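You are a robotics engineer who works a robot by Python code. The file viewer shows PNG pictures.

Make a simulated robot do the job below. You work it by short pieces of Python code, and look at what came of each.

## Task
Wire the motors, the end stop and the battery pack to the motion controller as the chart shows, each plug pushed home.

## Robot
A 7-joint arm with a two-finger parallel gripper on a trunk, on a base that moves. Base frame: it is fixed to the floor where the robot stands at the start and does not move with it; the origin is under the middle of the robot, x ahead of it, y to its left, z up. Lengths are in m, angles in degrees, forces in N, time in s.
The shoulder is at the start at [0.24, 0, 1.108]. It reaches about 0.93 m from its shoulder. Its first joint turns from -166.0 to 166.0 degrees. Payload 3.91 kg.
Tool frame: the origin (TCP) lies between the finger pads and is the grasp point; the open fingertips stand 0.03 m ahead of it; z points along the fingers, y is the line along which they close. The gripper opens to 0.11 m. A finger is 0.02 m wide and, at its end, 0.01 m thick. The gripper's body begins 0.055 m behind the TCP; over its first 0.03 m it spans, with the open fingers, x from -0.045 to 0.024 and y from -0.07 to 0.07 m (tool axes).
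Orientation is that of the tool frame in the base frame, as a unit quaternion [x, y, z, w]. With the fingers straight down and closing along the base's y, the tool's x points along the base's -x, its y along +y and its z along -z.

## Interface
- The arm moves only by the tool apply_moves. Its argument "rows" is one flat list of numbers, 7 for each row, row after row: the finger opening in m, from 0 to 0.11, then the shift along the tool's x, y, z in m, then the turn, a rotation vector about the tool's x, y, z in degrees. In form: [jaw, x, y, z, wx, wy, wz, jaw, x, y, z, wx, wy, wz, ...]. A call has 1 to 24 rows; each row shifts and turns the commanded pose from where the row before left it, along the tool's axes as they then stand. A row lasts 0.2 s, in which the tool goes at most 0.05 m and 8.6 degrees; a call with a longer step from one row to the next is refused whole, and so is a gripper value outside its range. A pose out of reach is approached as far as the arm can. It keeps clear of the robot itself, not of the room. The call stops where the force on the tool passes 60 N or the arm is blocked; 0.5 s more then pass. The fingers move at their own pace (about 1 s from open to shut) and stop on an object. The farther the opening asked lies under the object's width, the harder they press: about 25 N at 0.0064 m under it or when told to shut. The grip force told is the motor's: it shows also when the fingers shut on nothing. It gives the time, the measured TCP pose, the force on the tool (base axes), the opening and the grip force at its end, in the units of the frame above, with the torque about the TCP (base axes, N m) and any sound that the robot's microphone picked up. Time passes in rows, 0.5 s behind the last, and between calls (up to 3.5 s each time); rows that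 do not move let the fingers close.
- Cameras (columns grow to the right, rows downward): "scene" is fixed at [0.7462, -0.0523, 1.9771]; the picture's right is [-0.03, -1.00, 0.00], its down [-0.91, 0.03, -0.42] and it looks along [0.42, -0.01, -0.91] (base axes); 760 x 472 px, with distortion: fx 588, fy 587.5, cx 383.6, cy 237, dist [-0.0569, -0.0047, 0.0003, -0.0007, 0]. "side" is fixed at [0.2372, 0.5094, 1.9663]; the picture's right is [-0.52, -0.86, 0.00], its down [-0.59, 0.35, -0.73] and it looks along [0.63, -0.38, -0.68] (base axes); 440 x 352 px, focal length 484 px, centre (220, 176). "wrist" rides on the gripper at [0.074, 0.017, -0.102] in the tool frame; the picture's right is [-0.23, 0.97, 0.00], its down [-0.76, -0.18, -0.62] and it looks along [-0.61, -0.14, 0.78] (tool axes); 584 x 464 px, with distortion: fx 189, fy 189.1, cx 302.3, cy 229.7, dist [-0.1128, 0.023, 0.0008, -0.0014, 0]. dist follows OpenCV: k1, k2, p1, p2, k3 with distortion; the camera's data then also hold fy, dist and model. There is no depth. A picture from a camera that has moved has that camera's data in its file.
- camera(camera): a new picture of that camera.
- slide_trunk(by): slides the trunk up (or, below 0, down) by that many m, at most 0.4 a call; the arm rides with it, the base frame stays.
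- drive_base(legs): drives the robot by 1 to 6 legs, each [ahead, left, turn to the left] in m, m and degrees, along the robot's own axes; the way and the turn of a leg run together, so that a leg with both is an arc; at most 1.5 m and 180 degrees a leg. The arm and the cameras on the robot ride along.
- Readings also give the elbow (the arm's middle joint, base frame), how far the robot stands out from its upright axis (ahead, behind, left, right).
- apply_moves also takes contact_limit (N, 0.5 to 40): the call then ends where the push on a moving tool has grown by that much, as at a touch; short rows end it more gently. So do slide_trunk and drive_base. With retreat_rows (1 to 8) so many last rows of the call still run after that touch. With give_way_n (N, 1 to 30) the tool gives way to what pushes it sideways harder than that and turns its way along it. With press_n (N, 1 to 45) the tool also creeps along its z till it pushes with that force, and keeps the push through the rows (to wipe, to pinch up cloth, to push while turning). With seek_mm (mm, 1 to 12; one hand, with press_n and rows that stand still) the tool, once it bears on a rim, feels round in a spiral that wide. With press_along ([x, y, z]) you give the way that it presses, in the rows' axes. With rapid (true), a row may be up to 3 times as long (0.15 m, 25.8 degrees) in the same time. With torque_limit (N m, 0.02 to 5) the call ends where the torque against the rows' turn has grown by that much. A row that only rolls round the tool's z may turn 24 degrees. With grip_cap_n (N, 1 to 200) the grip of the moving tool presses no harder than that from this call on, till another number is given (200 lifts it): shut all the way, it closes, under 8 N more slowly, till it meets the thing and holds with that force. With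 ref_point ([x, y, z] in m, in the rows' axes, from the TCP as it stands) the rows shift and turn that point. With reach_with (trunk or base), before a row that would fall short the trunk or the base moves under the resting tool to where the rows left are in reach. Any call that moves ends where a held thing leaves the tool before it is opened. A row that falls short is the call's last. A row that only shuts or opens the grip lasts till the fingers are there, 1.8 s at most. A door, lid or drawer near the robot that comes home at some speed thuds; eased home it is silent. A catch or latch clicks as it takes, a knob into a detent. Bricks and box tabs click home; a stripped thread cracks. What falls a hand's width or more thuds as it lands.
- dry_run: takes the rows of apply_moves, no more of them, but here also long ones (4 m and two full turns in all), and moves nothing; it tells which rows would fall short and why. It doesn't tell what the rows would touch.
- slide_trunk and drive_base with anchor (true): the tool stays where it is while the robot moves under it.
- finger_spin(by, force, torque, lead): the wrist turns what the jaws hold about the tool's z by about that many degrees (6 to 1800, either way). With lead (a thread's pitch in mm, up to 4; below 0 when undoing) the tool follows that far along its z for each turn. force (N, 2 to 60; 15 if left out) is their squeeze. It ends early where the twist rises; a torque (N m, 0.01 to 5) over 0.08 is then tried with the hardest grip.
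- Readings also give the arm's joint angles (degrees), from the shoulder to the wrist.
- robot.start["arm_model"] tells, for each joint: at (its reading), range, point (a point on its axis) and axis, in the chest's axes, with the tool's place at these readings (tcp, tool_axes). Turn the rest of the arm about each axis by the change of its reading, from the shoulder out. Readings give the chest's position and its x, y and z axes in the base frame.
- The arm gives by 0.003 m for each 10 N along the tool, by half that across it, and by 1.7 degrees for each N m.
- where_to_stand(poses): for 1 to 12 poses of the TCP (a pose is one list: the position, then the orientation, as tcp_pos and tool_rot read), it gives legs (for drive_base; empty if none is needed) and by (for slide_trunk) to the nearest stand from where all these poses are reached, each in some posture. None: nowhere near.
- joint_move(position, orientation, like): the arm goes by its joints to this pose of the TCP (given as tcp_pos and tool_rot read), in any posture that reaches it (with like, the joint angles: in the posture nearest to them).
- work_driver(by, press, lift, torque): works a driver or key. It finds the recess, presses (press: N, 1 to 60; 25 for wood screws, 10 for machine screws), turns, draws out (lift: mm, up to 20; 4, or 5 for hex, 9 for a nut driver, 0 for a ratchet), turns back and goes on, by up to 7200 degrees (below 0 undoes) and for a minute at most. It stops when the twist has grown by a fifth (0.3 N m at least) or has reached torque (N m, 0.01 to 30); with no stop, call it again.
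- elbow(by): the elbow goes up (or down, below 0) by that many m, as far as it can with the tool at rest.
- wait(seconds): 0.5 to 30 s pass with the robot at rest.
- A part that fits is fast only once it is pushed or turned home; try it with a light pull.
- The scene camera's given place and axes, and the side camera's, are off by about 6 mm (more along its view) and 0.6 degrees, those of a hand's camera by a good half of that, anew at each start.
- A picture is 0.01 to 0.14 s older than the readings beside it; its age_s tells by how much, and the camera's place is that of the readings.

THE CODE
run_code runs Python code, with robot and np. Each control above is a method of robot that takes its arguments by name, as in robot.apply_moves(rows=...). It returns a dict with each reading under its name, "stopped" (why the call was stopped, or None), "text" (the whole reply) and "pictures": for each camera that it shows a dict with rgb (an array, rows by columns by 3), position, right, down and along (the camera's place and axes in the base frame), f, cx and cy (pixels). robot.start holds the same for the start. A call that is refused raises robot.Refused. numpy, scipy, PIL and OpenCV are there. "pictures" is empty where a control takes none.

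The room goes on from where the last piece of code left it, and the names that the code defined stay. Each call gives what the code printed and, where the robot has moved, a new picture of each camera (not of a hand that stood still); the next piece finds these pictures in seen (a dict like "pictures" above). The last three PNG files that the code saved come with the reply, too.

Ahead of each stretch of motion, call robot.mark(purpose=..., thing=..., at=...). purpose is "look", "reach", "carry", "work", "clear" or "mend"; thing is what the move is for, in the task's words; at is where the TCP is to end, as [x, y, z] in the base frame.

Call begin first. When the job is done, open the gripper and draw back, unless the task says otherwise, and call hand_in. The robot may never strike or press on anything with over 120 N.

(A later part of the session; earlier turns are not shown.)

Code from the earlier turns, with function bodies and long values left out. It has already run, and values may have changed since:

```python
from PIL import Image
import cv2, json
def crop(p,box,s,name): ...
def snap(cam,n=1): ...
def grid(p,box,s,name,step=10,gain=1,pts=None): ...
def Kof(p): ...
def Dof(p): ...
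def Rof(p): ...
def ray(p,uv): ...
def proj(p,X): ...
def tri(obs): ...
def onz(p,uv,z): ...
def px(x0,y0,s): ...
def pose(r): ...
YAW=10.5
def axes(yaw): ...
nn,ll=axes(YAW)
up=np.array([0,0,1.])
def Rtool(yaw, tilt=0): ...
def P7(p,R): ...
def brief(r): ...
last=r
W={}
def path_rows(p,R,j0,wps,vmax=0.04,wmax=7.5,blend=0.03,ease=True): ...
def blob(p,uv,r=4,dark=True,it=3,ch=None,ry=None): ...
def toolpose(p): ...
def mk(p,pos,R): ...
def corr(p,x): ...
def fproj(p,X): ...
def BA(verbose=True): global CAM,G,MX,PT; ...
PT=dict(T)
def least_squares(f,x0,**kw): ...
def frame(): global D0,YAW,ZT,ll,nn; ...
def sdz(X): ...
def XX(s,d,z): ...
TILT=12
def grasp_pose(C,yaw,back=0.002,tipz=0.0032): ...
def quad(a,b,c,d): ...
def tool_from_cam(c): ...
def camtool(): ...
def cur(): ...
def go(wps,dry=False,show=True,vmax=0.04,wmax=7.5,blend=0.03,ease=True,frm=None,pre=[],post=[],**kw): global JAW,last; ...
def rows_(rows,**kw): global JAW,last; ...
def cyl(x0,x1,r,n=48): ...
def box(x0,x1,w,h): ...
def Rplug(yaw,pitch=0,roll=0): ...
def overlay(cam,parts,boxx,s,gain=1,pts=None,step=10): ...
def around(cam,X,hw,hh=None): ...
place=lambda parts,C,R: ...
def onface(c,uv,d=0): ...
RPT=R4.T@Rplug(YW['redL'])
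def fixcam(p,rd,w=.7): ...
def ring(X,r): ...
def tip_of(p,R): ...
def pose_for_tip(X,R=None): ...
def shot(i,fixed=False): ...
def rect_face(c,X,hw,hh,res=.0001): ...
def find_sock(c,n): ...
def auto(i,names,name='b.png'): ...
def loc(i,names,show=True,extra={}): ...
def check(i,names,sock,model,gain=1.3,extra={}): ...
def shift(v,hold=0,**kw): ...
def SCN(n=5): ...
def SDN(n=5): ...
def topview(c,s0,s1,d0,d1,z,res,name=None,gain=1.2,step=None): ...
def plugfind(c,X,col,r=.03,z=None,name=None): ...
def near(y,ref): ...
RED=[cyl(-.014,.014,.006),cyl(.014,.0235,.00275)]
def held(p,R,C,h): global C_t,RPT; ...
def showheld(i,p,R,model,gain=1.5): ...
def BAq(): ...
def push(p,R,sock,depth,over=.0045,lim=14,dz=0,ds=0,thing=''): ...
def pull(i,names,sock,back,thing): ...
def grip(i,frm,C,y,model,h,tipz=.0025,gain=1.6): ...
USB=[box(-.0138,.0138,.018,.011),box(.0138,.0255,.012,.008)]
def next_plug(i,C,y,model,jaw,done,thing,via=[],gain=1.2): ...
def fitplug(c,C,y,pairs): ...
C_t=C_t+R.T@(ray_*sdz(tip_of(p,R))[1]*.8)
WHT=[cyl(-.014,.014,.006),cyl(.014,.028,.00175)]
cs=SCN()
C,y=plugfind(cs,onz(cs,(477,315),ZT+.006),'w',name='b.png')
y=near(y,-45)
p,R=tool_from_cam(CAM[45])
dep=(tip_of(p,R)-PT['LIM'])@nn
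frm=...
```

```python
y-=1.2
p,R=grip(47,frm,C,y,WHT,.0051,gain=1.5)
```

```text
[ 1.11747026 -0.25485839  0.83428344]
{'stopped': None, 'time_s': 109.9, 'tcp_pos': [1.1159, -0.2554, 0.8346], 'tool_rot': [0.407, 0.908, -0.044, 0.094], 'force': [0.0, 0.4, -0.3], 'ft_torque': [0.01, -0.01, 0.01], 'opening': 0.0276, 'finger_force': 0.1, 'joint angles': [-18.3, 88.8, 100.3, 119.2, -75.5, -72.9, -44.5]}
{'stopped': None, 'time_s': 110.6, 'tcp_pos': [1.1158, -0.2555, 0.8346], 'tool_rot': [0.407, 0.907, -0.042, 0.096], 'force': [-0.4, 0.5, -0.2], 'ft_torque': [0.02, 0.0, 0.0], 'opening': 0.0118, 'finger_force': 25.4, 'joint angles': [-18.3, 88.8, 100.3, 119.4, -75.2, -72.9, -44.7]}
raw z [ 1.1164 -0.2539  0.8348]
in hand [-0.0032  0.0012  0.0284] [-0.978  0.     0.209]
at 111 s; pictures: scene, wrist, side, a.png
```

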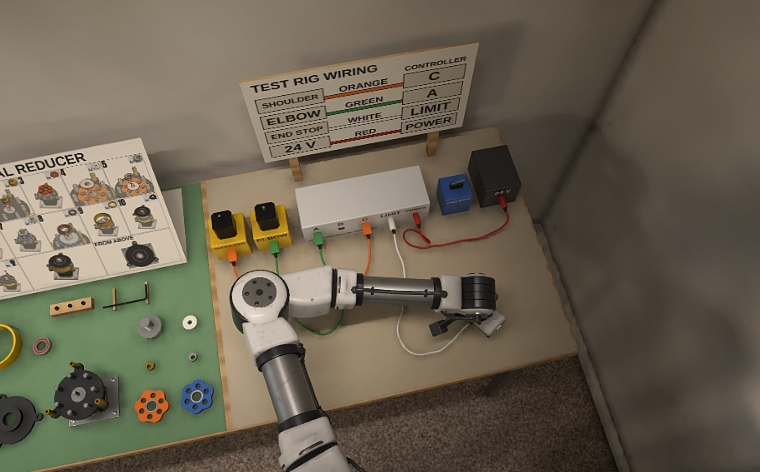

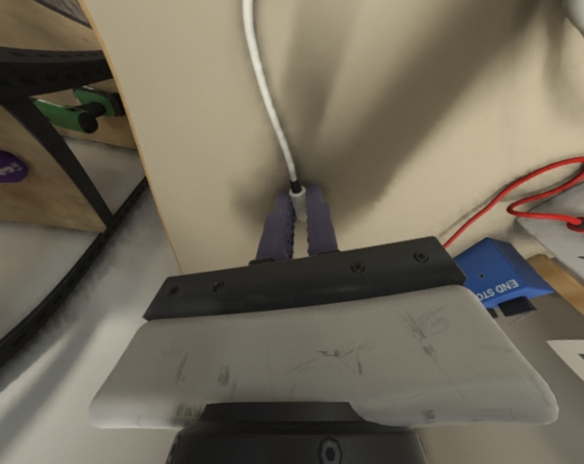

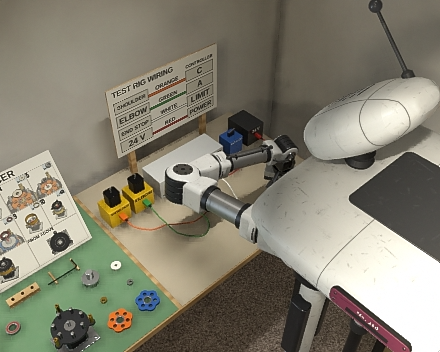

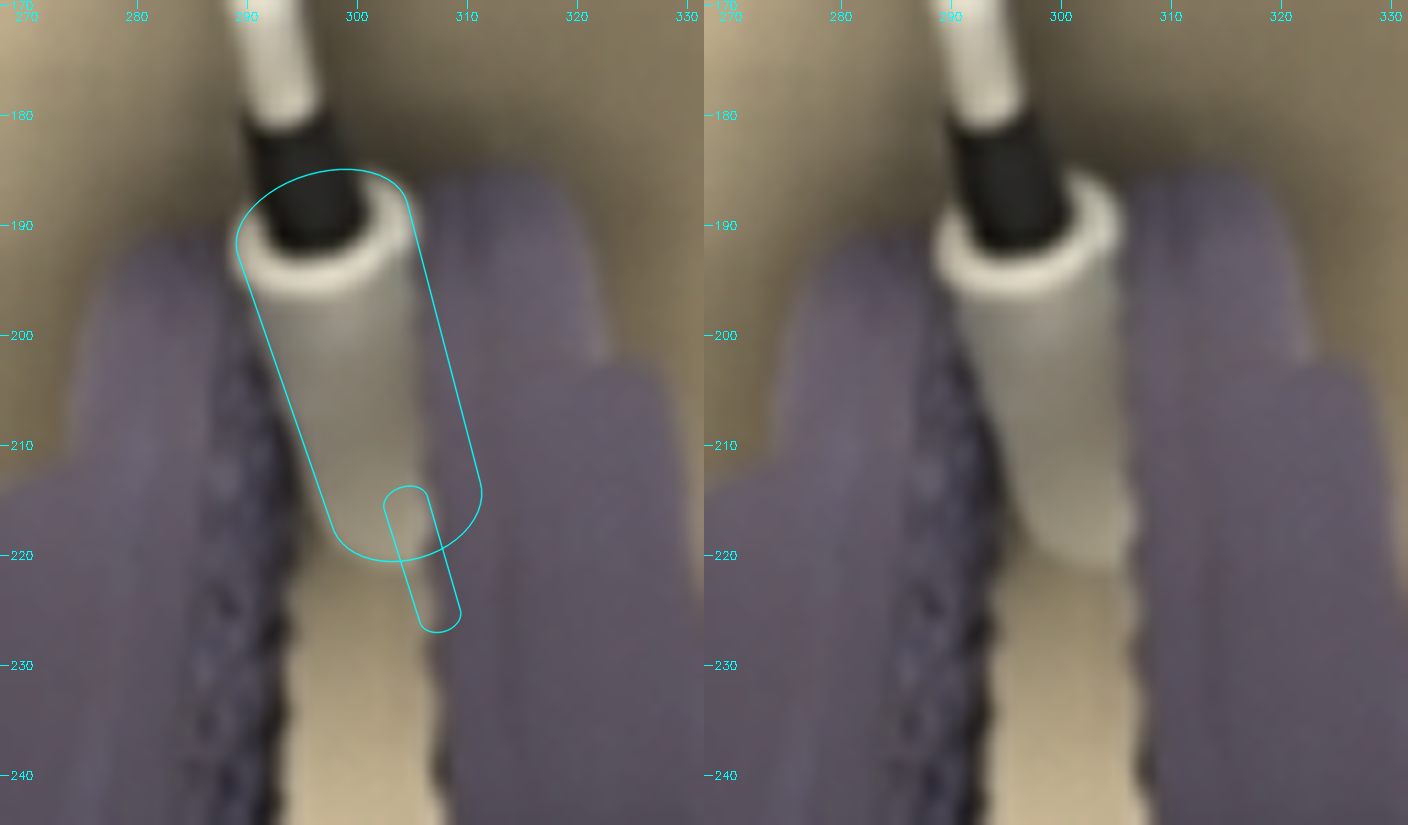

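```python
C_t=C_t+RPT[:,0]*.0007-RPT[:,2]*.0003
pt,Rt=pose_for_tip(PT['ES']-nn*.013+ll*.004)
robot.mark(purpose='carry',thing='white cable plug to the end stop',at=list(pt))
go([(p+up*.045,R,0),(pt-nn*.035+up*.008+ll*.003,Rtool(YAW-4,TILT),0),(pt,Rt,0)],frm=(p,R),vmax=.035,blend=.02)
def patch(c,ref,X,hw,hh):
    A=rect_face(ref,X,hw,hh,.0002)[0].mean(2);B=rect_face(c,X,hw+.005,hh+.005,.0002)[0].mean(2)
    hp=lambda g:cv2.GaussianBlur(g,(0,0),2)-cv2.GaussianBlur(g,(0,0),14)
    m=cv2.matchTemplate(hp(B),hp(A),cv2.TM_CCOEFF_NORMED);_,q,_,(u,v)=cv2.minMaxLoc(m)
    Xn=X-ll*(u-25)*.0002-up*(v-25)*.0002;print('match',round(q,2),u-25,v-25)
    return tuple(fproj(c,Xn)[0]),np.vstack([A,rect_face(c,Xn,hw,hh,.0002)[0].mean(2)])
PT['tPOW']=PT['POW']+up*.0215;PT['tLIM']=PT['LIM']+up*.0215;PT['tBAT']=PT['BAT']+up*.0235
def texts(i):
    shot(i);c=corr(W[i],MX);ex={};ims=[]
    for n,ref in(('tPOW',13),('tLIM',6),('tBAT',6)):
        ex[n],im=patch(c,CAM[ref],PT[n],.022,.009);ims.append(im)
    Image.fromarray(np.clip(np.hstack(ims),0,255).astype(np.uint8)).save('c.png');return ex
ex=texts(48)
p,R=check(48,[],'ES',WHT,gain=2,extra=ex)
```

```text
{'stopped': None, 'time_s': 113.3, 'tcp_pos': [1.3168, -0.2401, 0.8662], 'tool_rot': [-0.1, 0.989, 0.01, 0.105], 'force': [-0.5, 0.1, 0.4], 'ft_torque': [-0.02, 0.0, 0.01], 'opening': 0.0118, 'finger_force': 25.3, 'joint angles': [-5.4, 90.0, 95.6, 79.3, -79.4, -81.4, -76.3]}
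match 0.59 -4 2
match 0.97 -3 4
match 0.77 -1 6
loc [-0.0006  0.0007 -0.0002 -0.0003  0.0004 -0.0013] res px 0.27
tip - socket (s,d,z) mm [ 4.33 11.38 -0.37] axis [ 2.4e-03  1.0e+00 -9.0e-04]
at 113 s; pictures: scene, wrist, side, c.png, a.png
```

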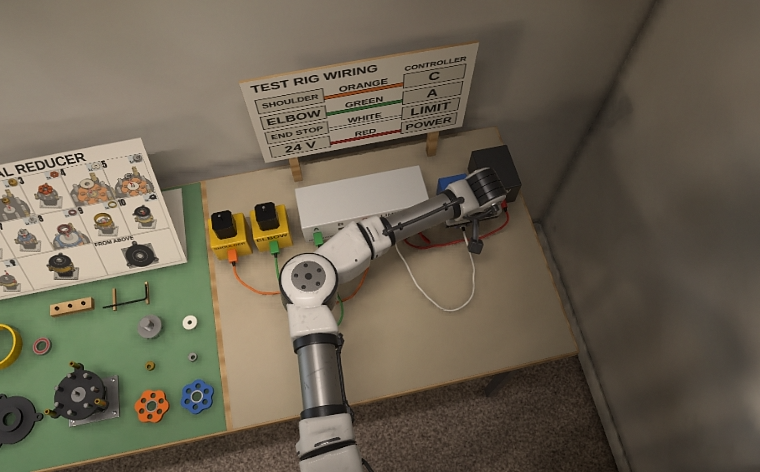

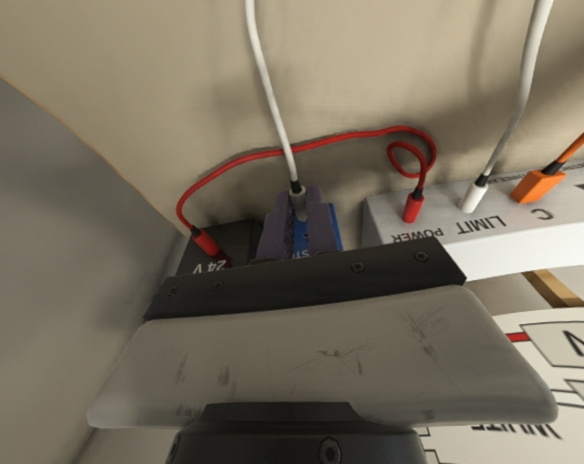

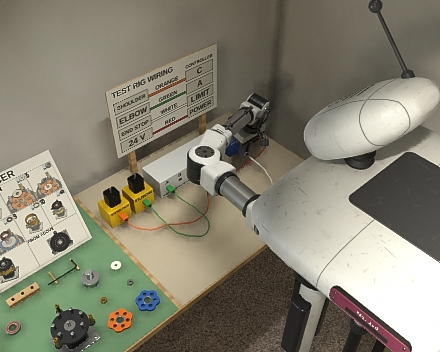

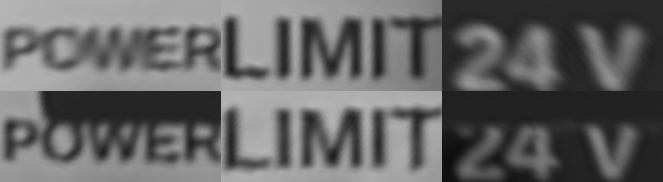

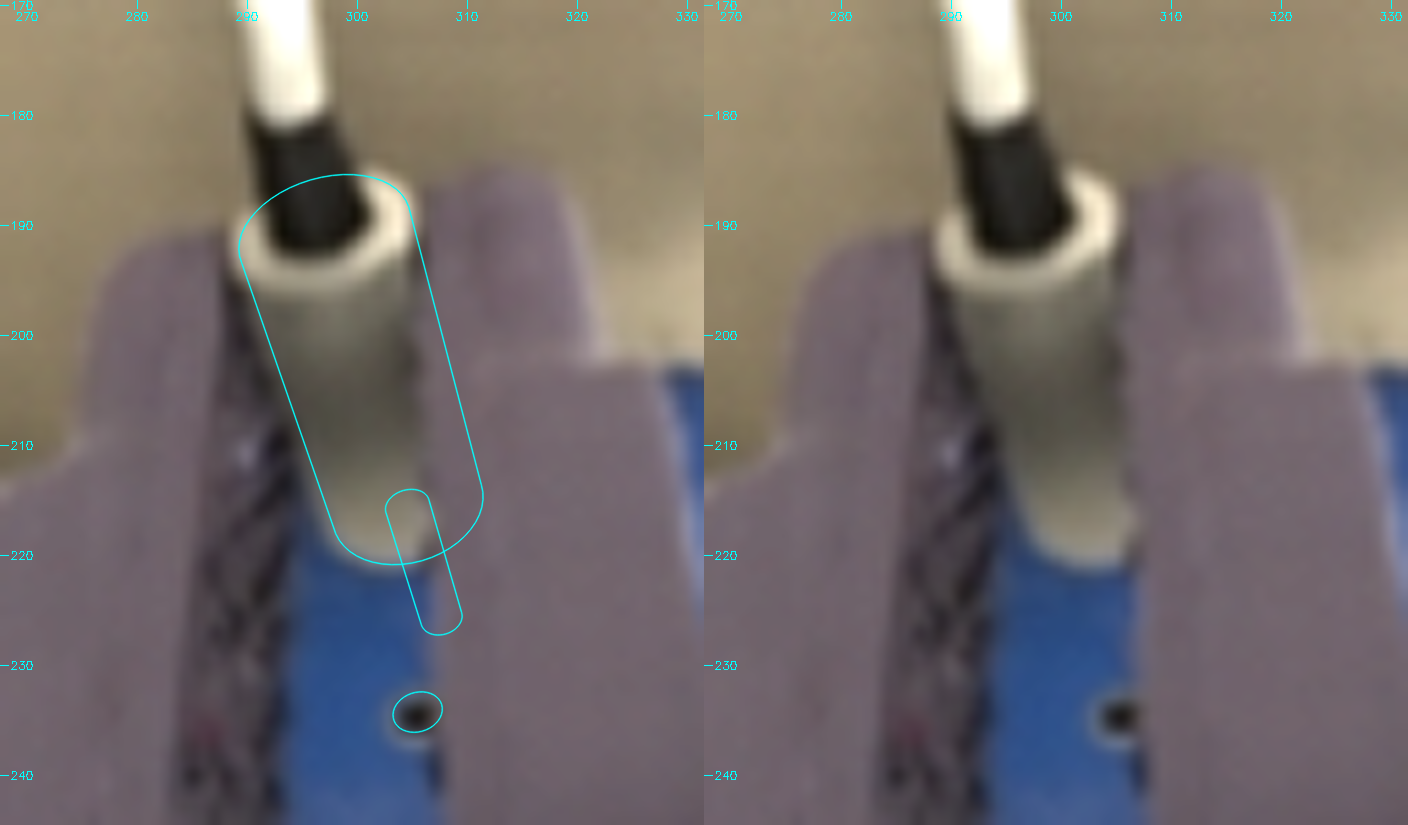

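```python
Xe=PT['ES']+up*.0006
pt,Rt=pose_for_tip(Xe-nn*.003)
go([(pose_for_tip(Xe-nn*.0055)[0],Rt,0),(pt,Rt,0)],frm=(p,R),vmax=.003,blend=.001)
ex=texts(49)
p,R=check(49,[],'ES',WHT,gain=2,extra=ex)
```

```text
{'stopped': None, 'time_s': 114.6, 'tcp_pos': [1.3252, -0.243, 0.8681], 'tool_rot': [-0.1, 0.989, 0.01, 0.105], 'force': [0.5, 0.0, 0.4], 'ft_torque': [-0.01, -0.02, 0.0], 'opening': 0.0118, 'finger_force': 25.2, 'joint angles': [-4.3, 89.8, 95.3, 76.8, -79.5, -81.5, -74.8]}
match 0.87 -3 0
match 0.98 -3 0
match 0.93 1 2
loc [-0.0003  0.0002  0.0004 -0.0002  0.0001 -0.001 ] res px 0.1
tip - socket (s,d,z) mm [0.25 3.55 0.8 ] axis [ 0.0016  1.     -0.0023]
at 115 s; pictures: scene, wrist, side, c.png, a.png
```

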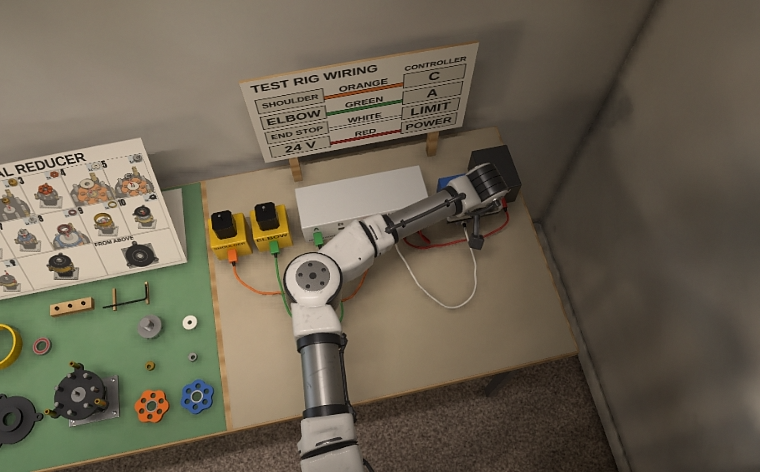

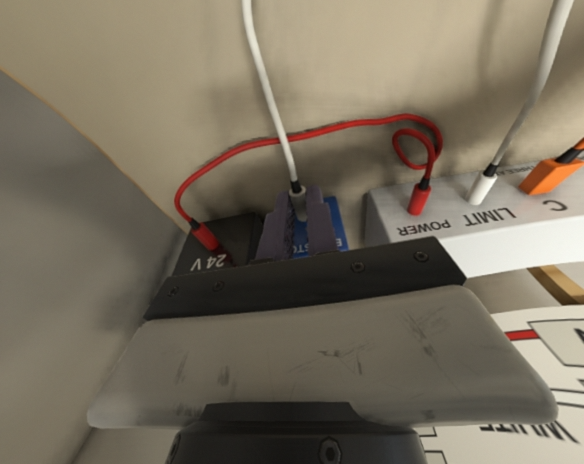

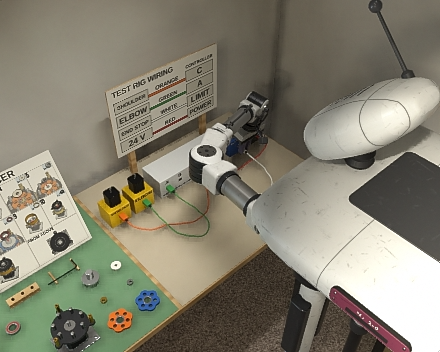

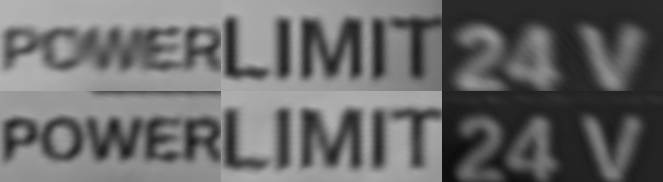

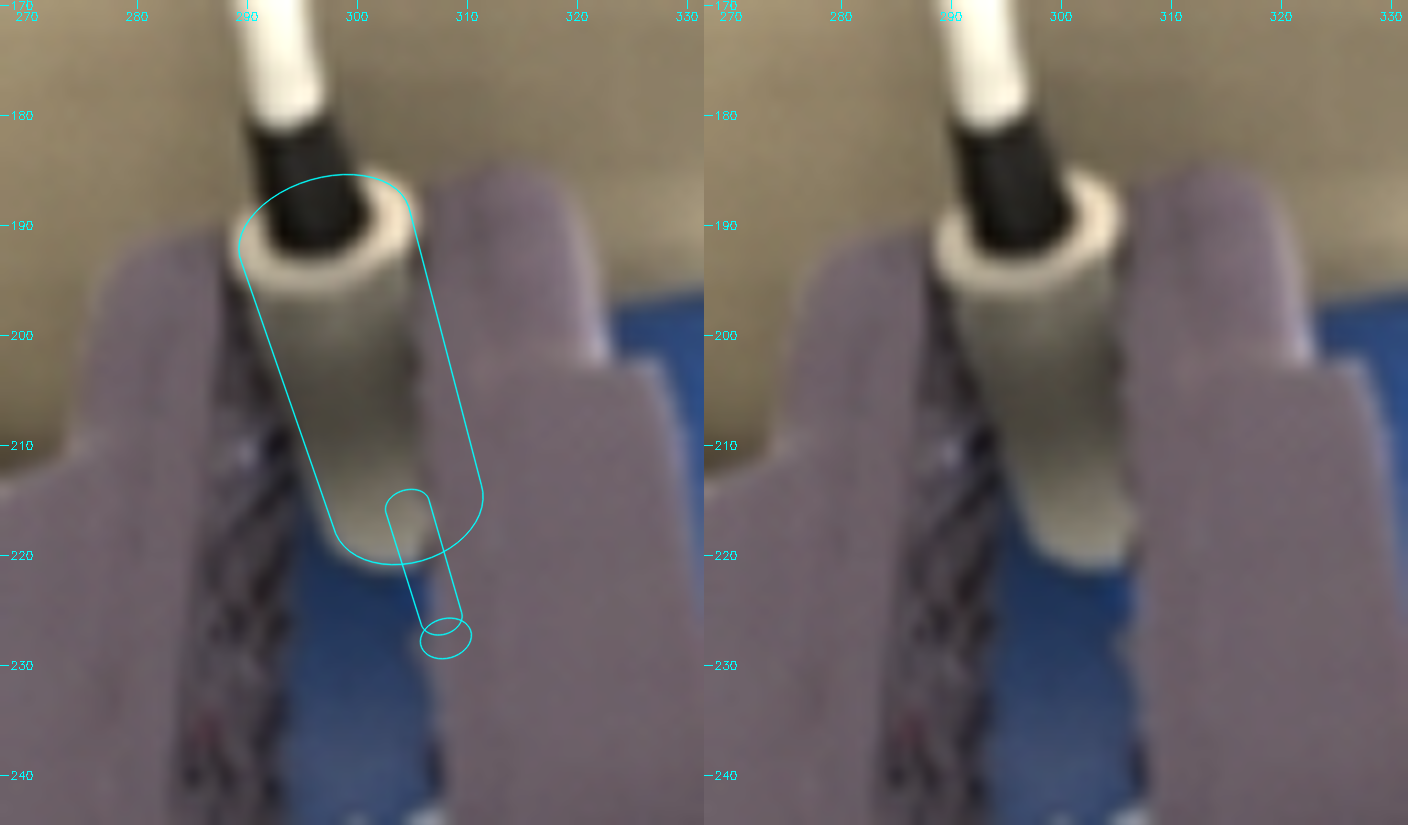

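```python
push(p,R,'ES',.014,over=.005,lim=18,dz=.0007,ds=.0002,thing='white cable plug into the end stop')
ex=texts(50)
p,R=check(50,[],'ES',WHT,gain=2.2,extra=ex)
```

```text
{'stopped': None, 'time_s': 117.1, 'tcp_pos': [1.3438, -0.2394, 0.8684], 'tool_rot': [-0.1, 0.99, 0.011, 0.099], 'force': [-9.9, 0.7, -0.2], 'ft_torque': [0.05, 0.27, 0.07], 'opening': 0.0118, 'finger_force': 25.2, 'joint angles': [-2.6, 89.2, 94.6, 71.4, -79.9, -81.7, -71.0]}
heard snap
match 0.91 0 -2
match 0.97 2 -2
match 0.94 0 -3
loc [-0.0001 -0.0003  0.0002  0.0004  0.001   0.0004] res px 0.19
tip - socket (s,d,z) mm [  0.3  -14.54   0.36] axis [ 0.0026  0.9999 -0.0126]
at 117 s; pictures: scene, wrist, side, c.png, a.png
```

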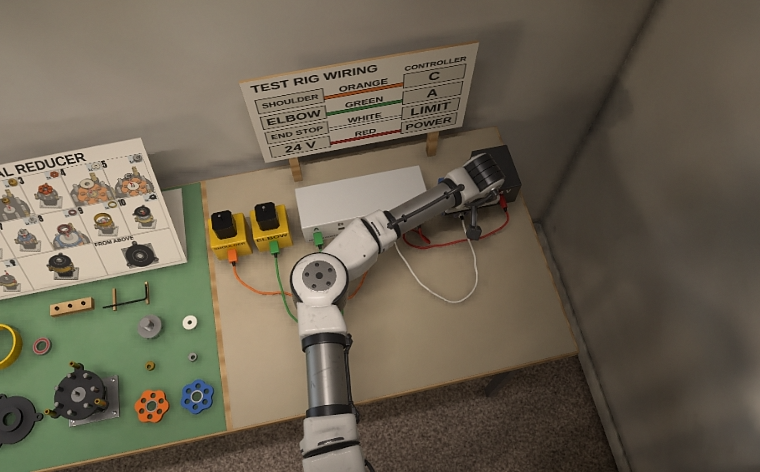

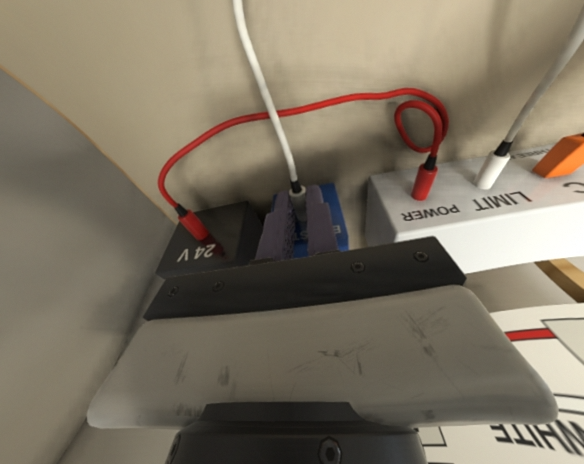

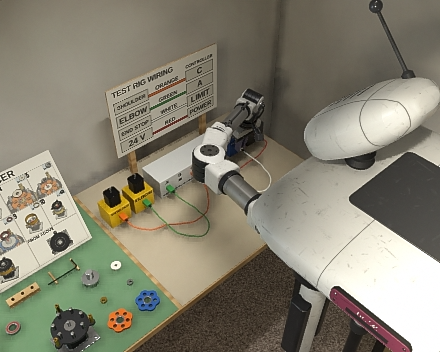

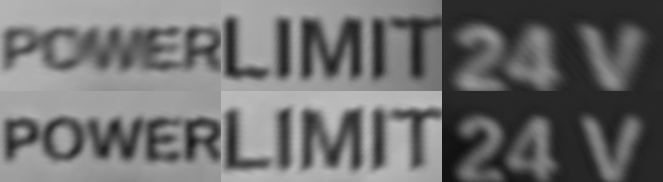

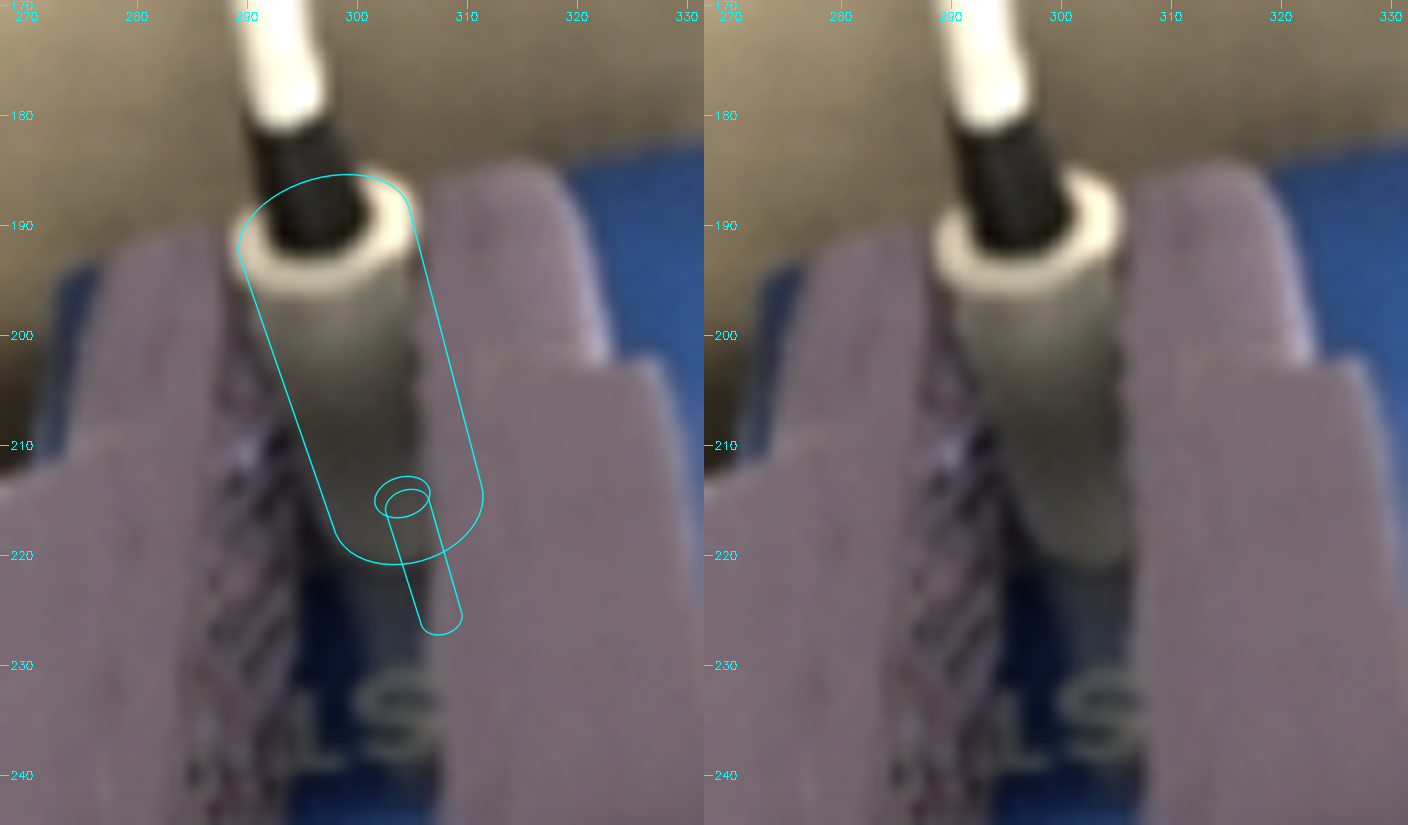

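```python
t0=np.array(last['tcp_pos'])
pull(51,[],'ES',.0058,'the white plug in the end stop') if False else None
robot.mark(purpose='work',thing='light pull on the white plug in the end stop',at=list(t0))
r=shift(-nn*.0058,hold=2);f=np.array(r['mean force'])@nn;mv=(np.array(r['tcp_pos'])-t0)@nn;print('pull',f,'moved',mv,r.get('heard'))
if f>1.2 and mv>-.0012:
    end=XX(-.40,.27,1.0)
    robot.mark(purpose='clear',thing='white cable plug in the end stop',at=list(end))
    rows_([.032,0,0,0,0,0,0]);p,R=cur()
    go([(p+up*.05-nn*.015,R,.032),(end,R,.08)])
    shot(52);CAM[52]=corr(W[52],MX)
    cs=SCN(8);sdn=SDN(8)
    parts=[]
    for n,m in(('sh',USB),('el',USB),('A',USB),('C',USB),('LIM',WHT),('POW',RED),('ES',WHT),('BAT',RED)): parts+=place(m[:1],PT[n]-nn*.014,Rplug(YAW))
    Image.fromarray(np.vstack([overlay(cs,parts,(210,205,385,275),8,gain=1.2),overlay(cs,parts,(355,175,530,245),8,gain=1.4)])).save('a.png')
    grid(cs,(190,130,560,380),4,'b.png',step=50,gain=1.15)
```

```text
{'stopped': None, 'time_s': 117.8, 'tcp_pos': [1.3434, -0.2394, 0.8681], 'tool_rot': [-0.102, 0.989, 0.011, 0.103], 'force': [1.4, 1.3, -0.9], 'ft_torque': [0.02, -0.02, 0.01], 'opening': 0.0118, 'finger_force': 24.8, 'joint angles': [-3.0, 89.2, 94.6, 72.4, -79.2, -81.4, -71.8]}
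pull 2.005926793909945 moved -0.0003920892387085025 None
{'stopped': None, 'time_s': 118.6, 'tcp_pos': [1.341, -0.2418, 0.8692], 'tool_rot': [-0.101, 0.989, 0.01, 0.104], 'force': [0.1, -0.1, 0.1], 'ft_torque': [0.02, -0.02, -0.02], 'opening': 0.0316, 'finger_force': 0.0, 'joint angles': [-3.1, 89.3, 94.6, 72.8, -79.2, -81.5, -72.1]}
{'stopped': None, 'time_s': 121.0, 'tcp_pos': [1.0833, -0.1857, 0.9984], 'tool_rot': [-0.099, 0.99, 0.01, 0.105], 'force': [0.3, 1.0, 0.2], 'ft_torque': [0.03, 0.0, 0.02], 'opening': 0.0801, 'finger_force': 0.0, 'joint angles': [-25.3, 101.9, 79.2, 128.7, -94.2, -93.9, -104.9]}
at 121 s; pictures: scene, wrist, side, a.png, b.png
```

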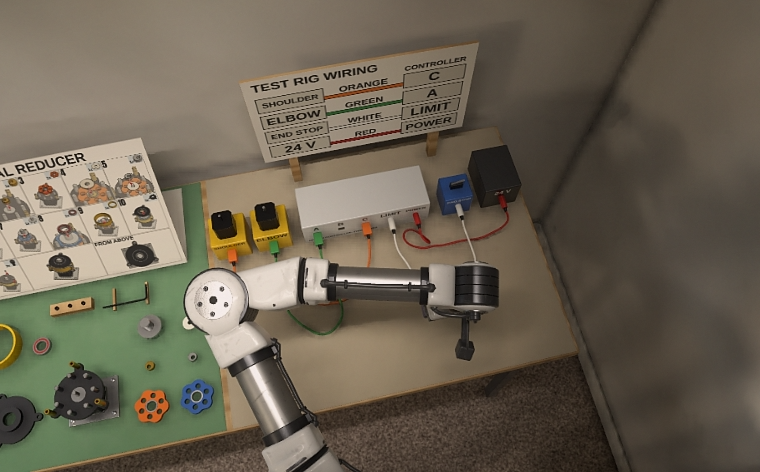

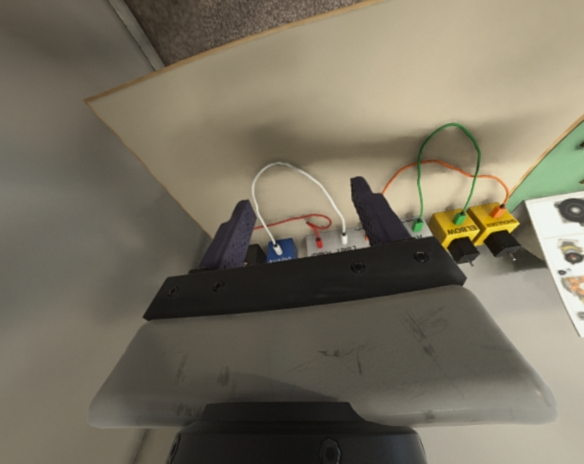

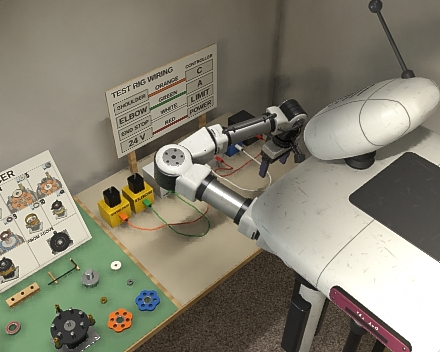

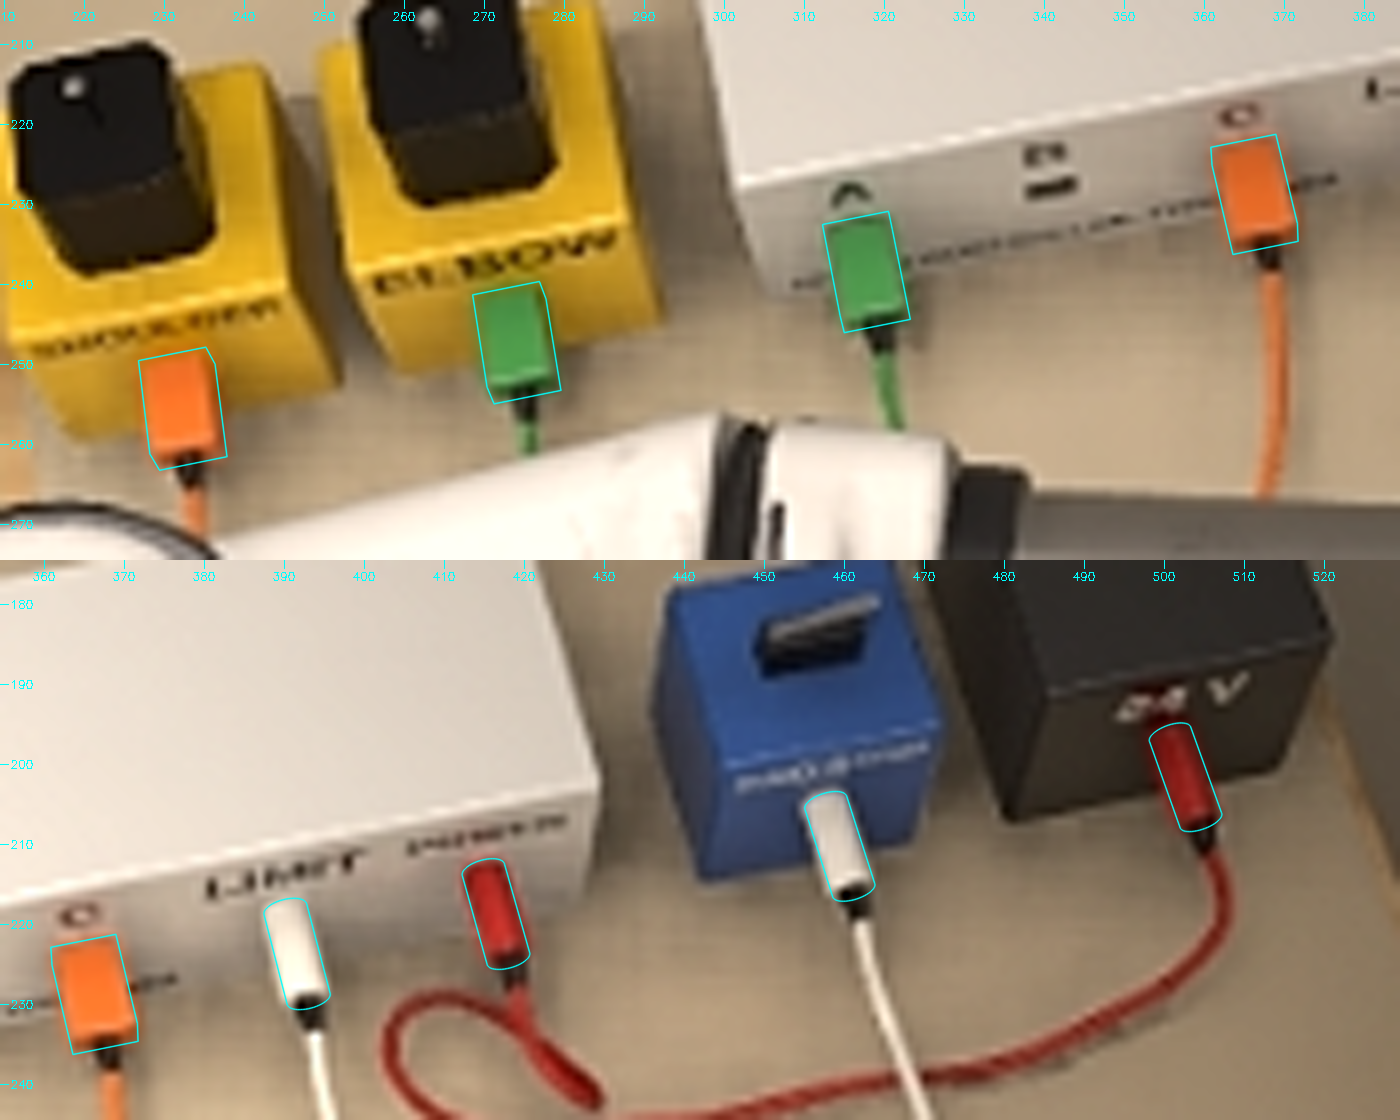

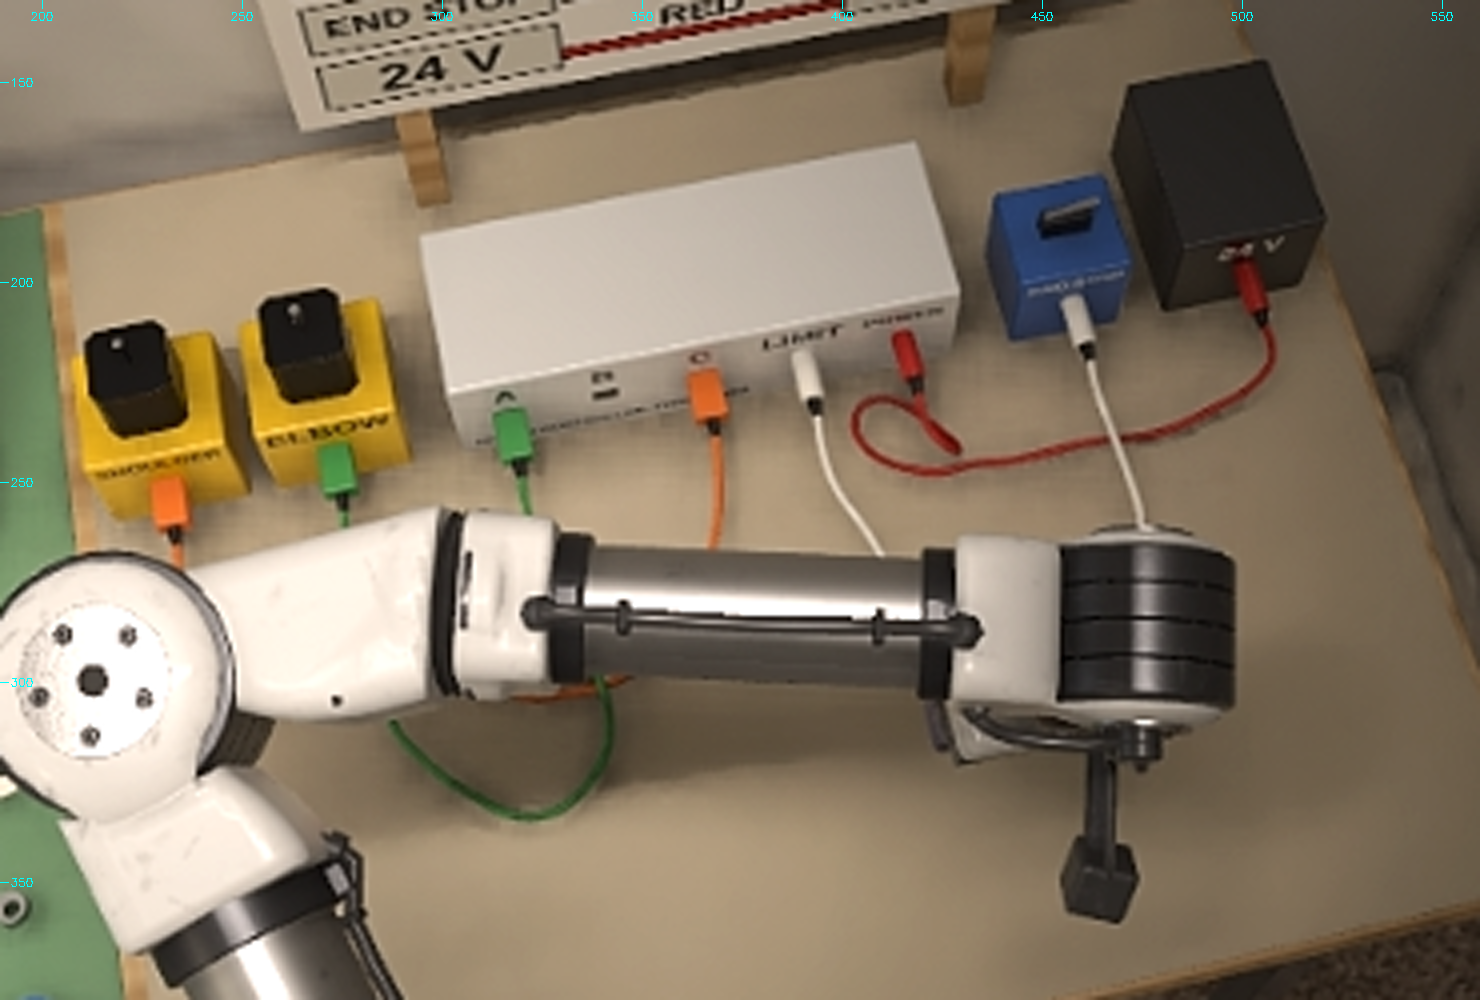

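Request:
hand_in()

```text
Handed in.
```

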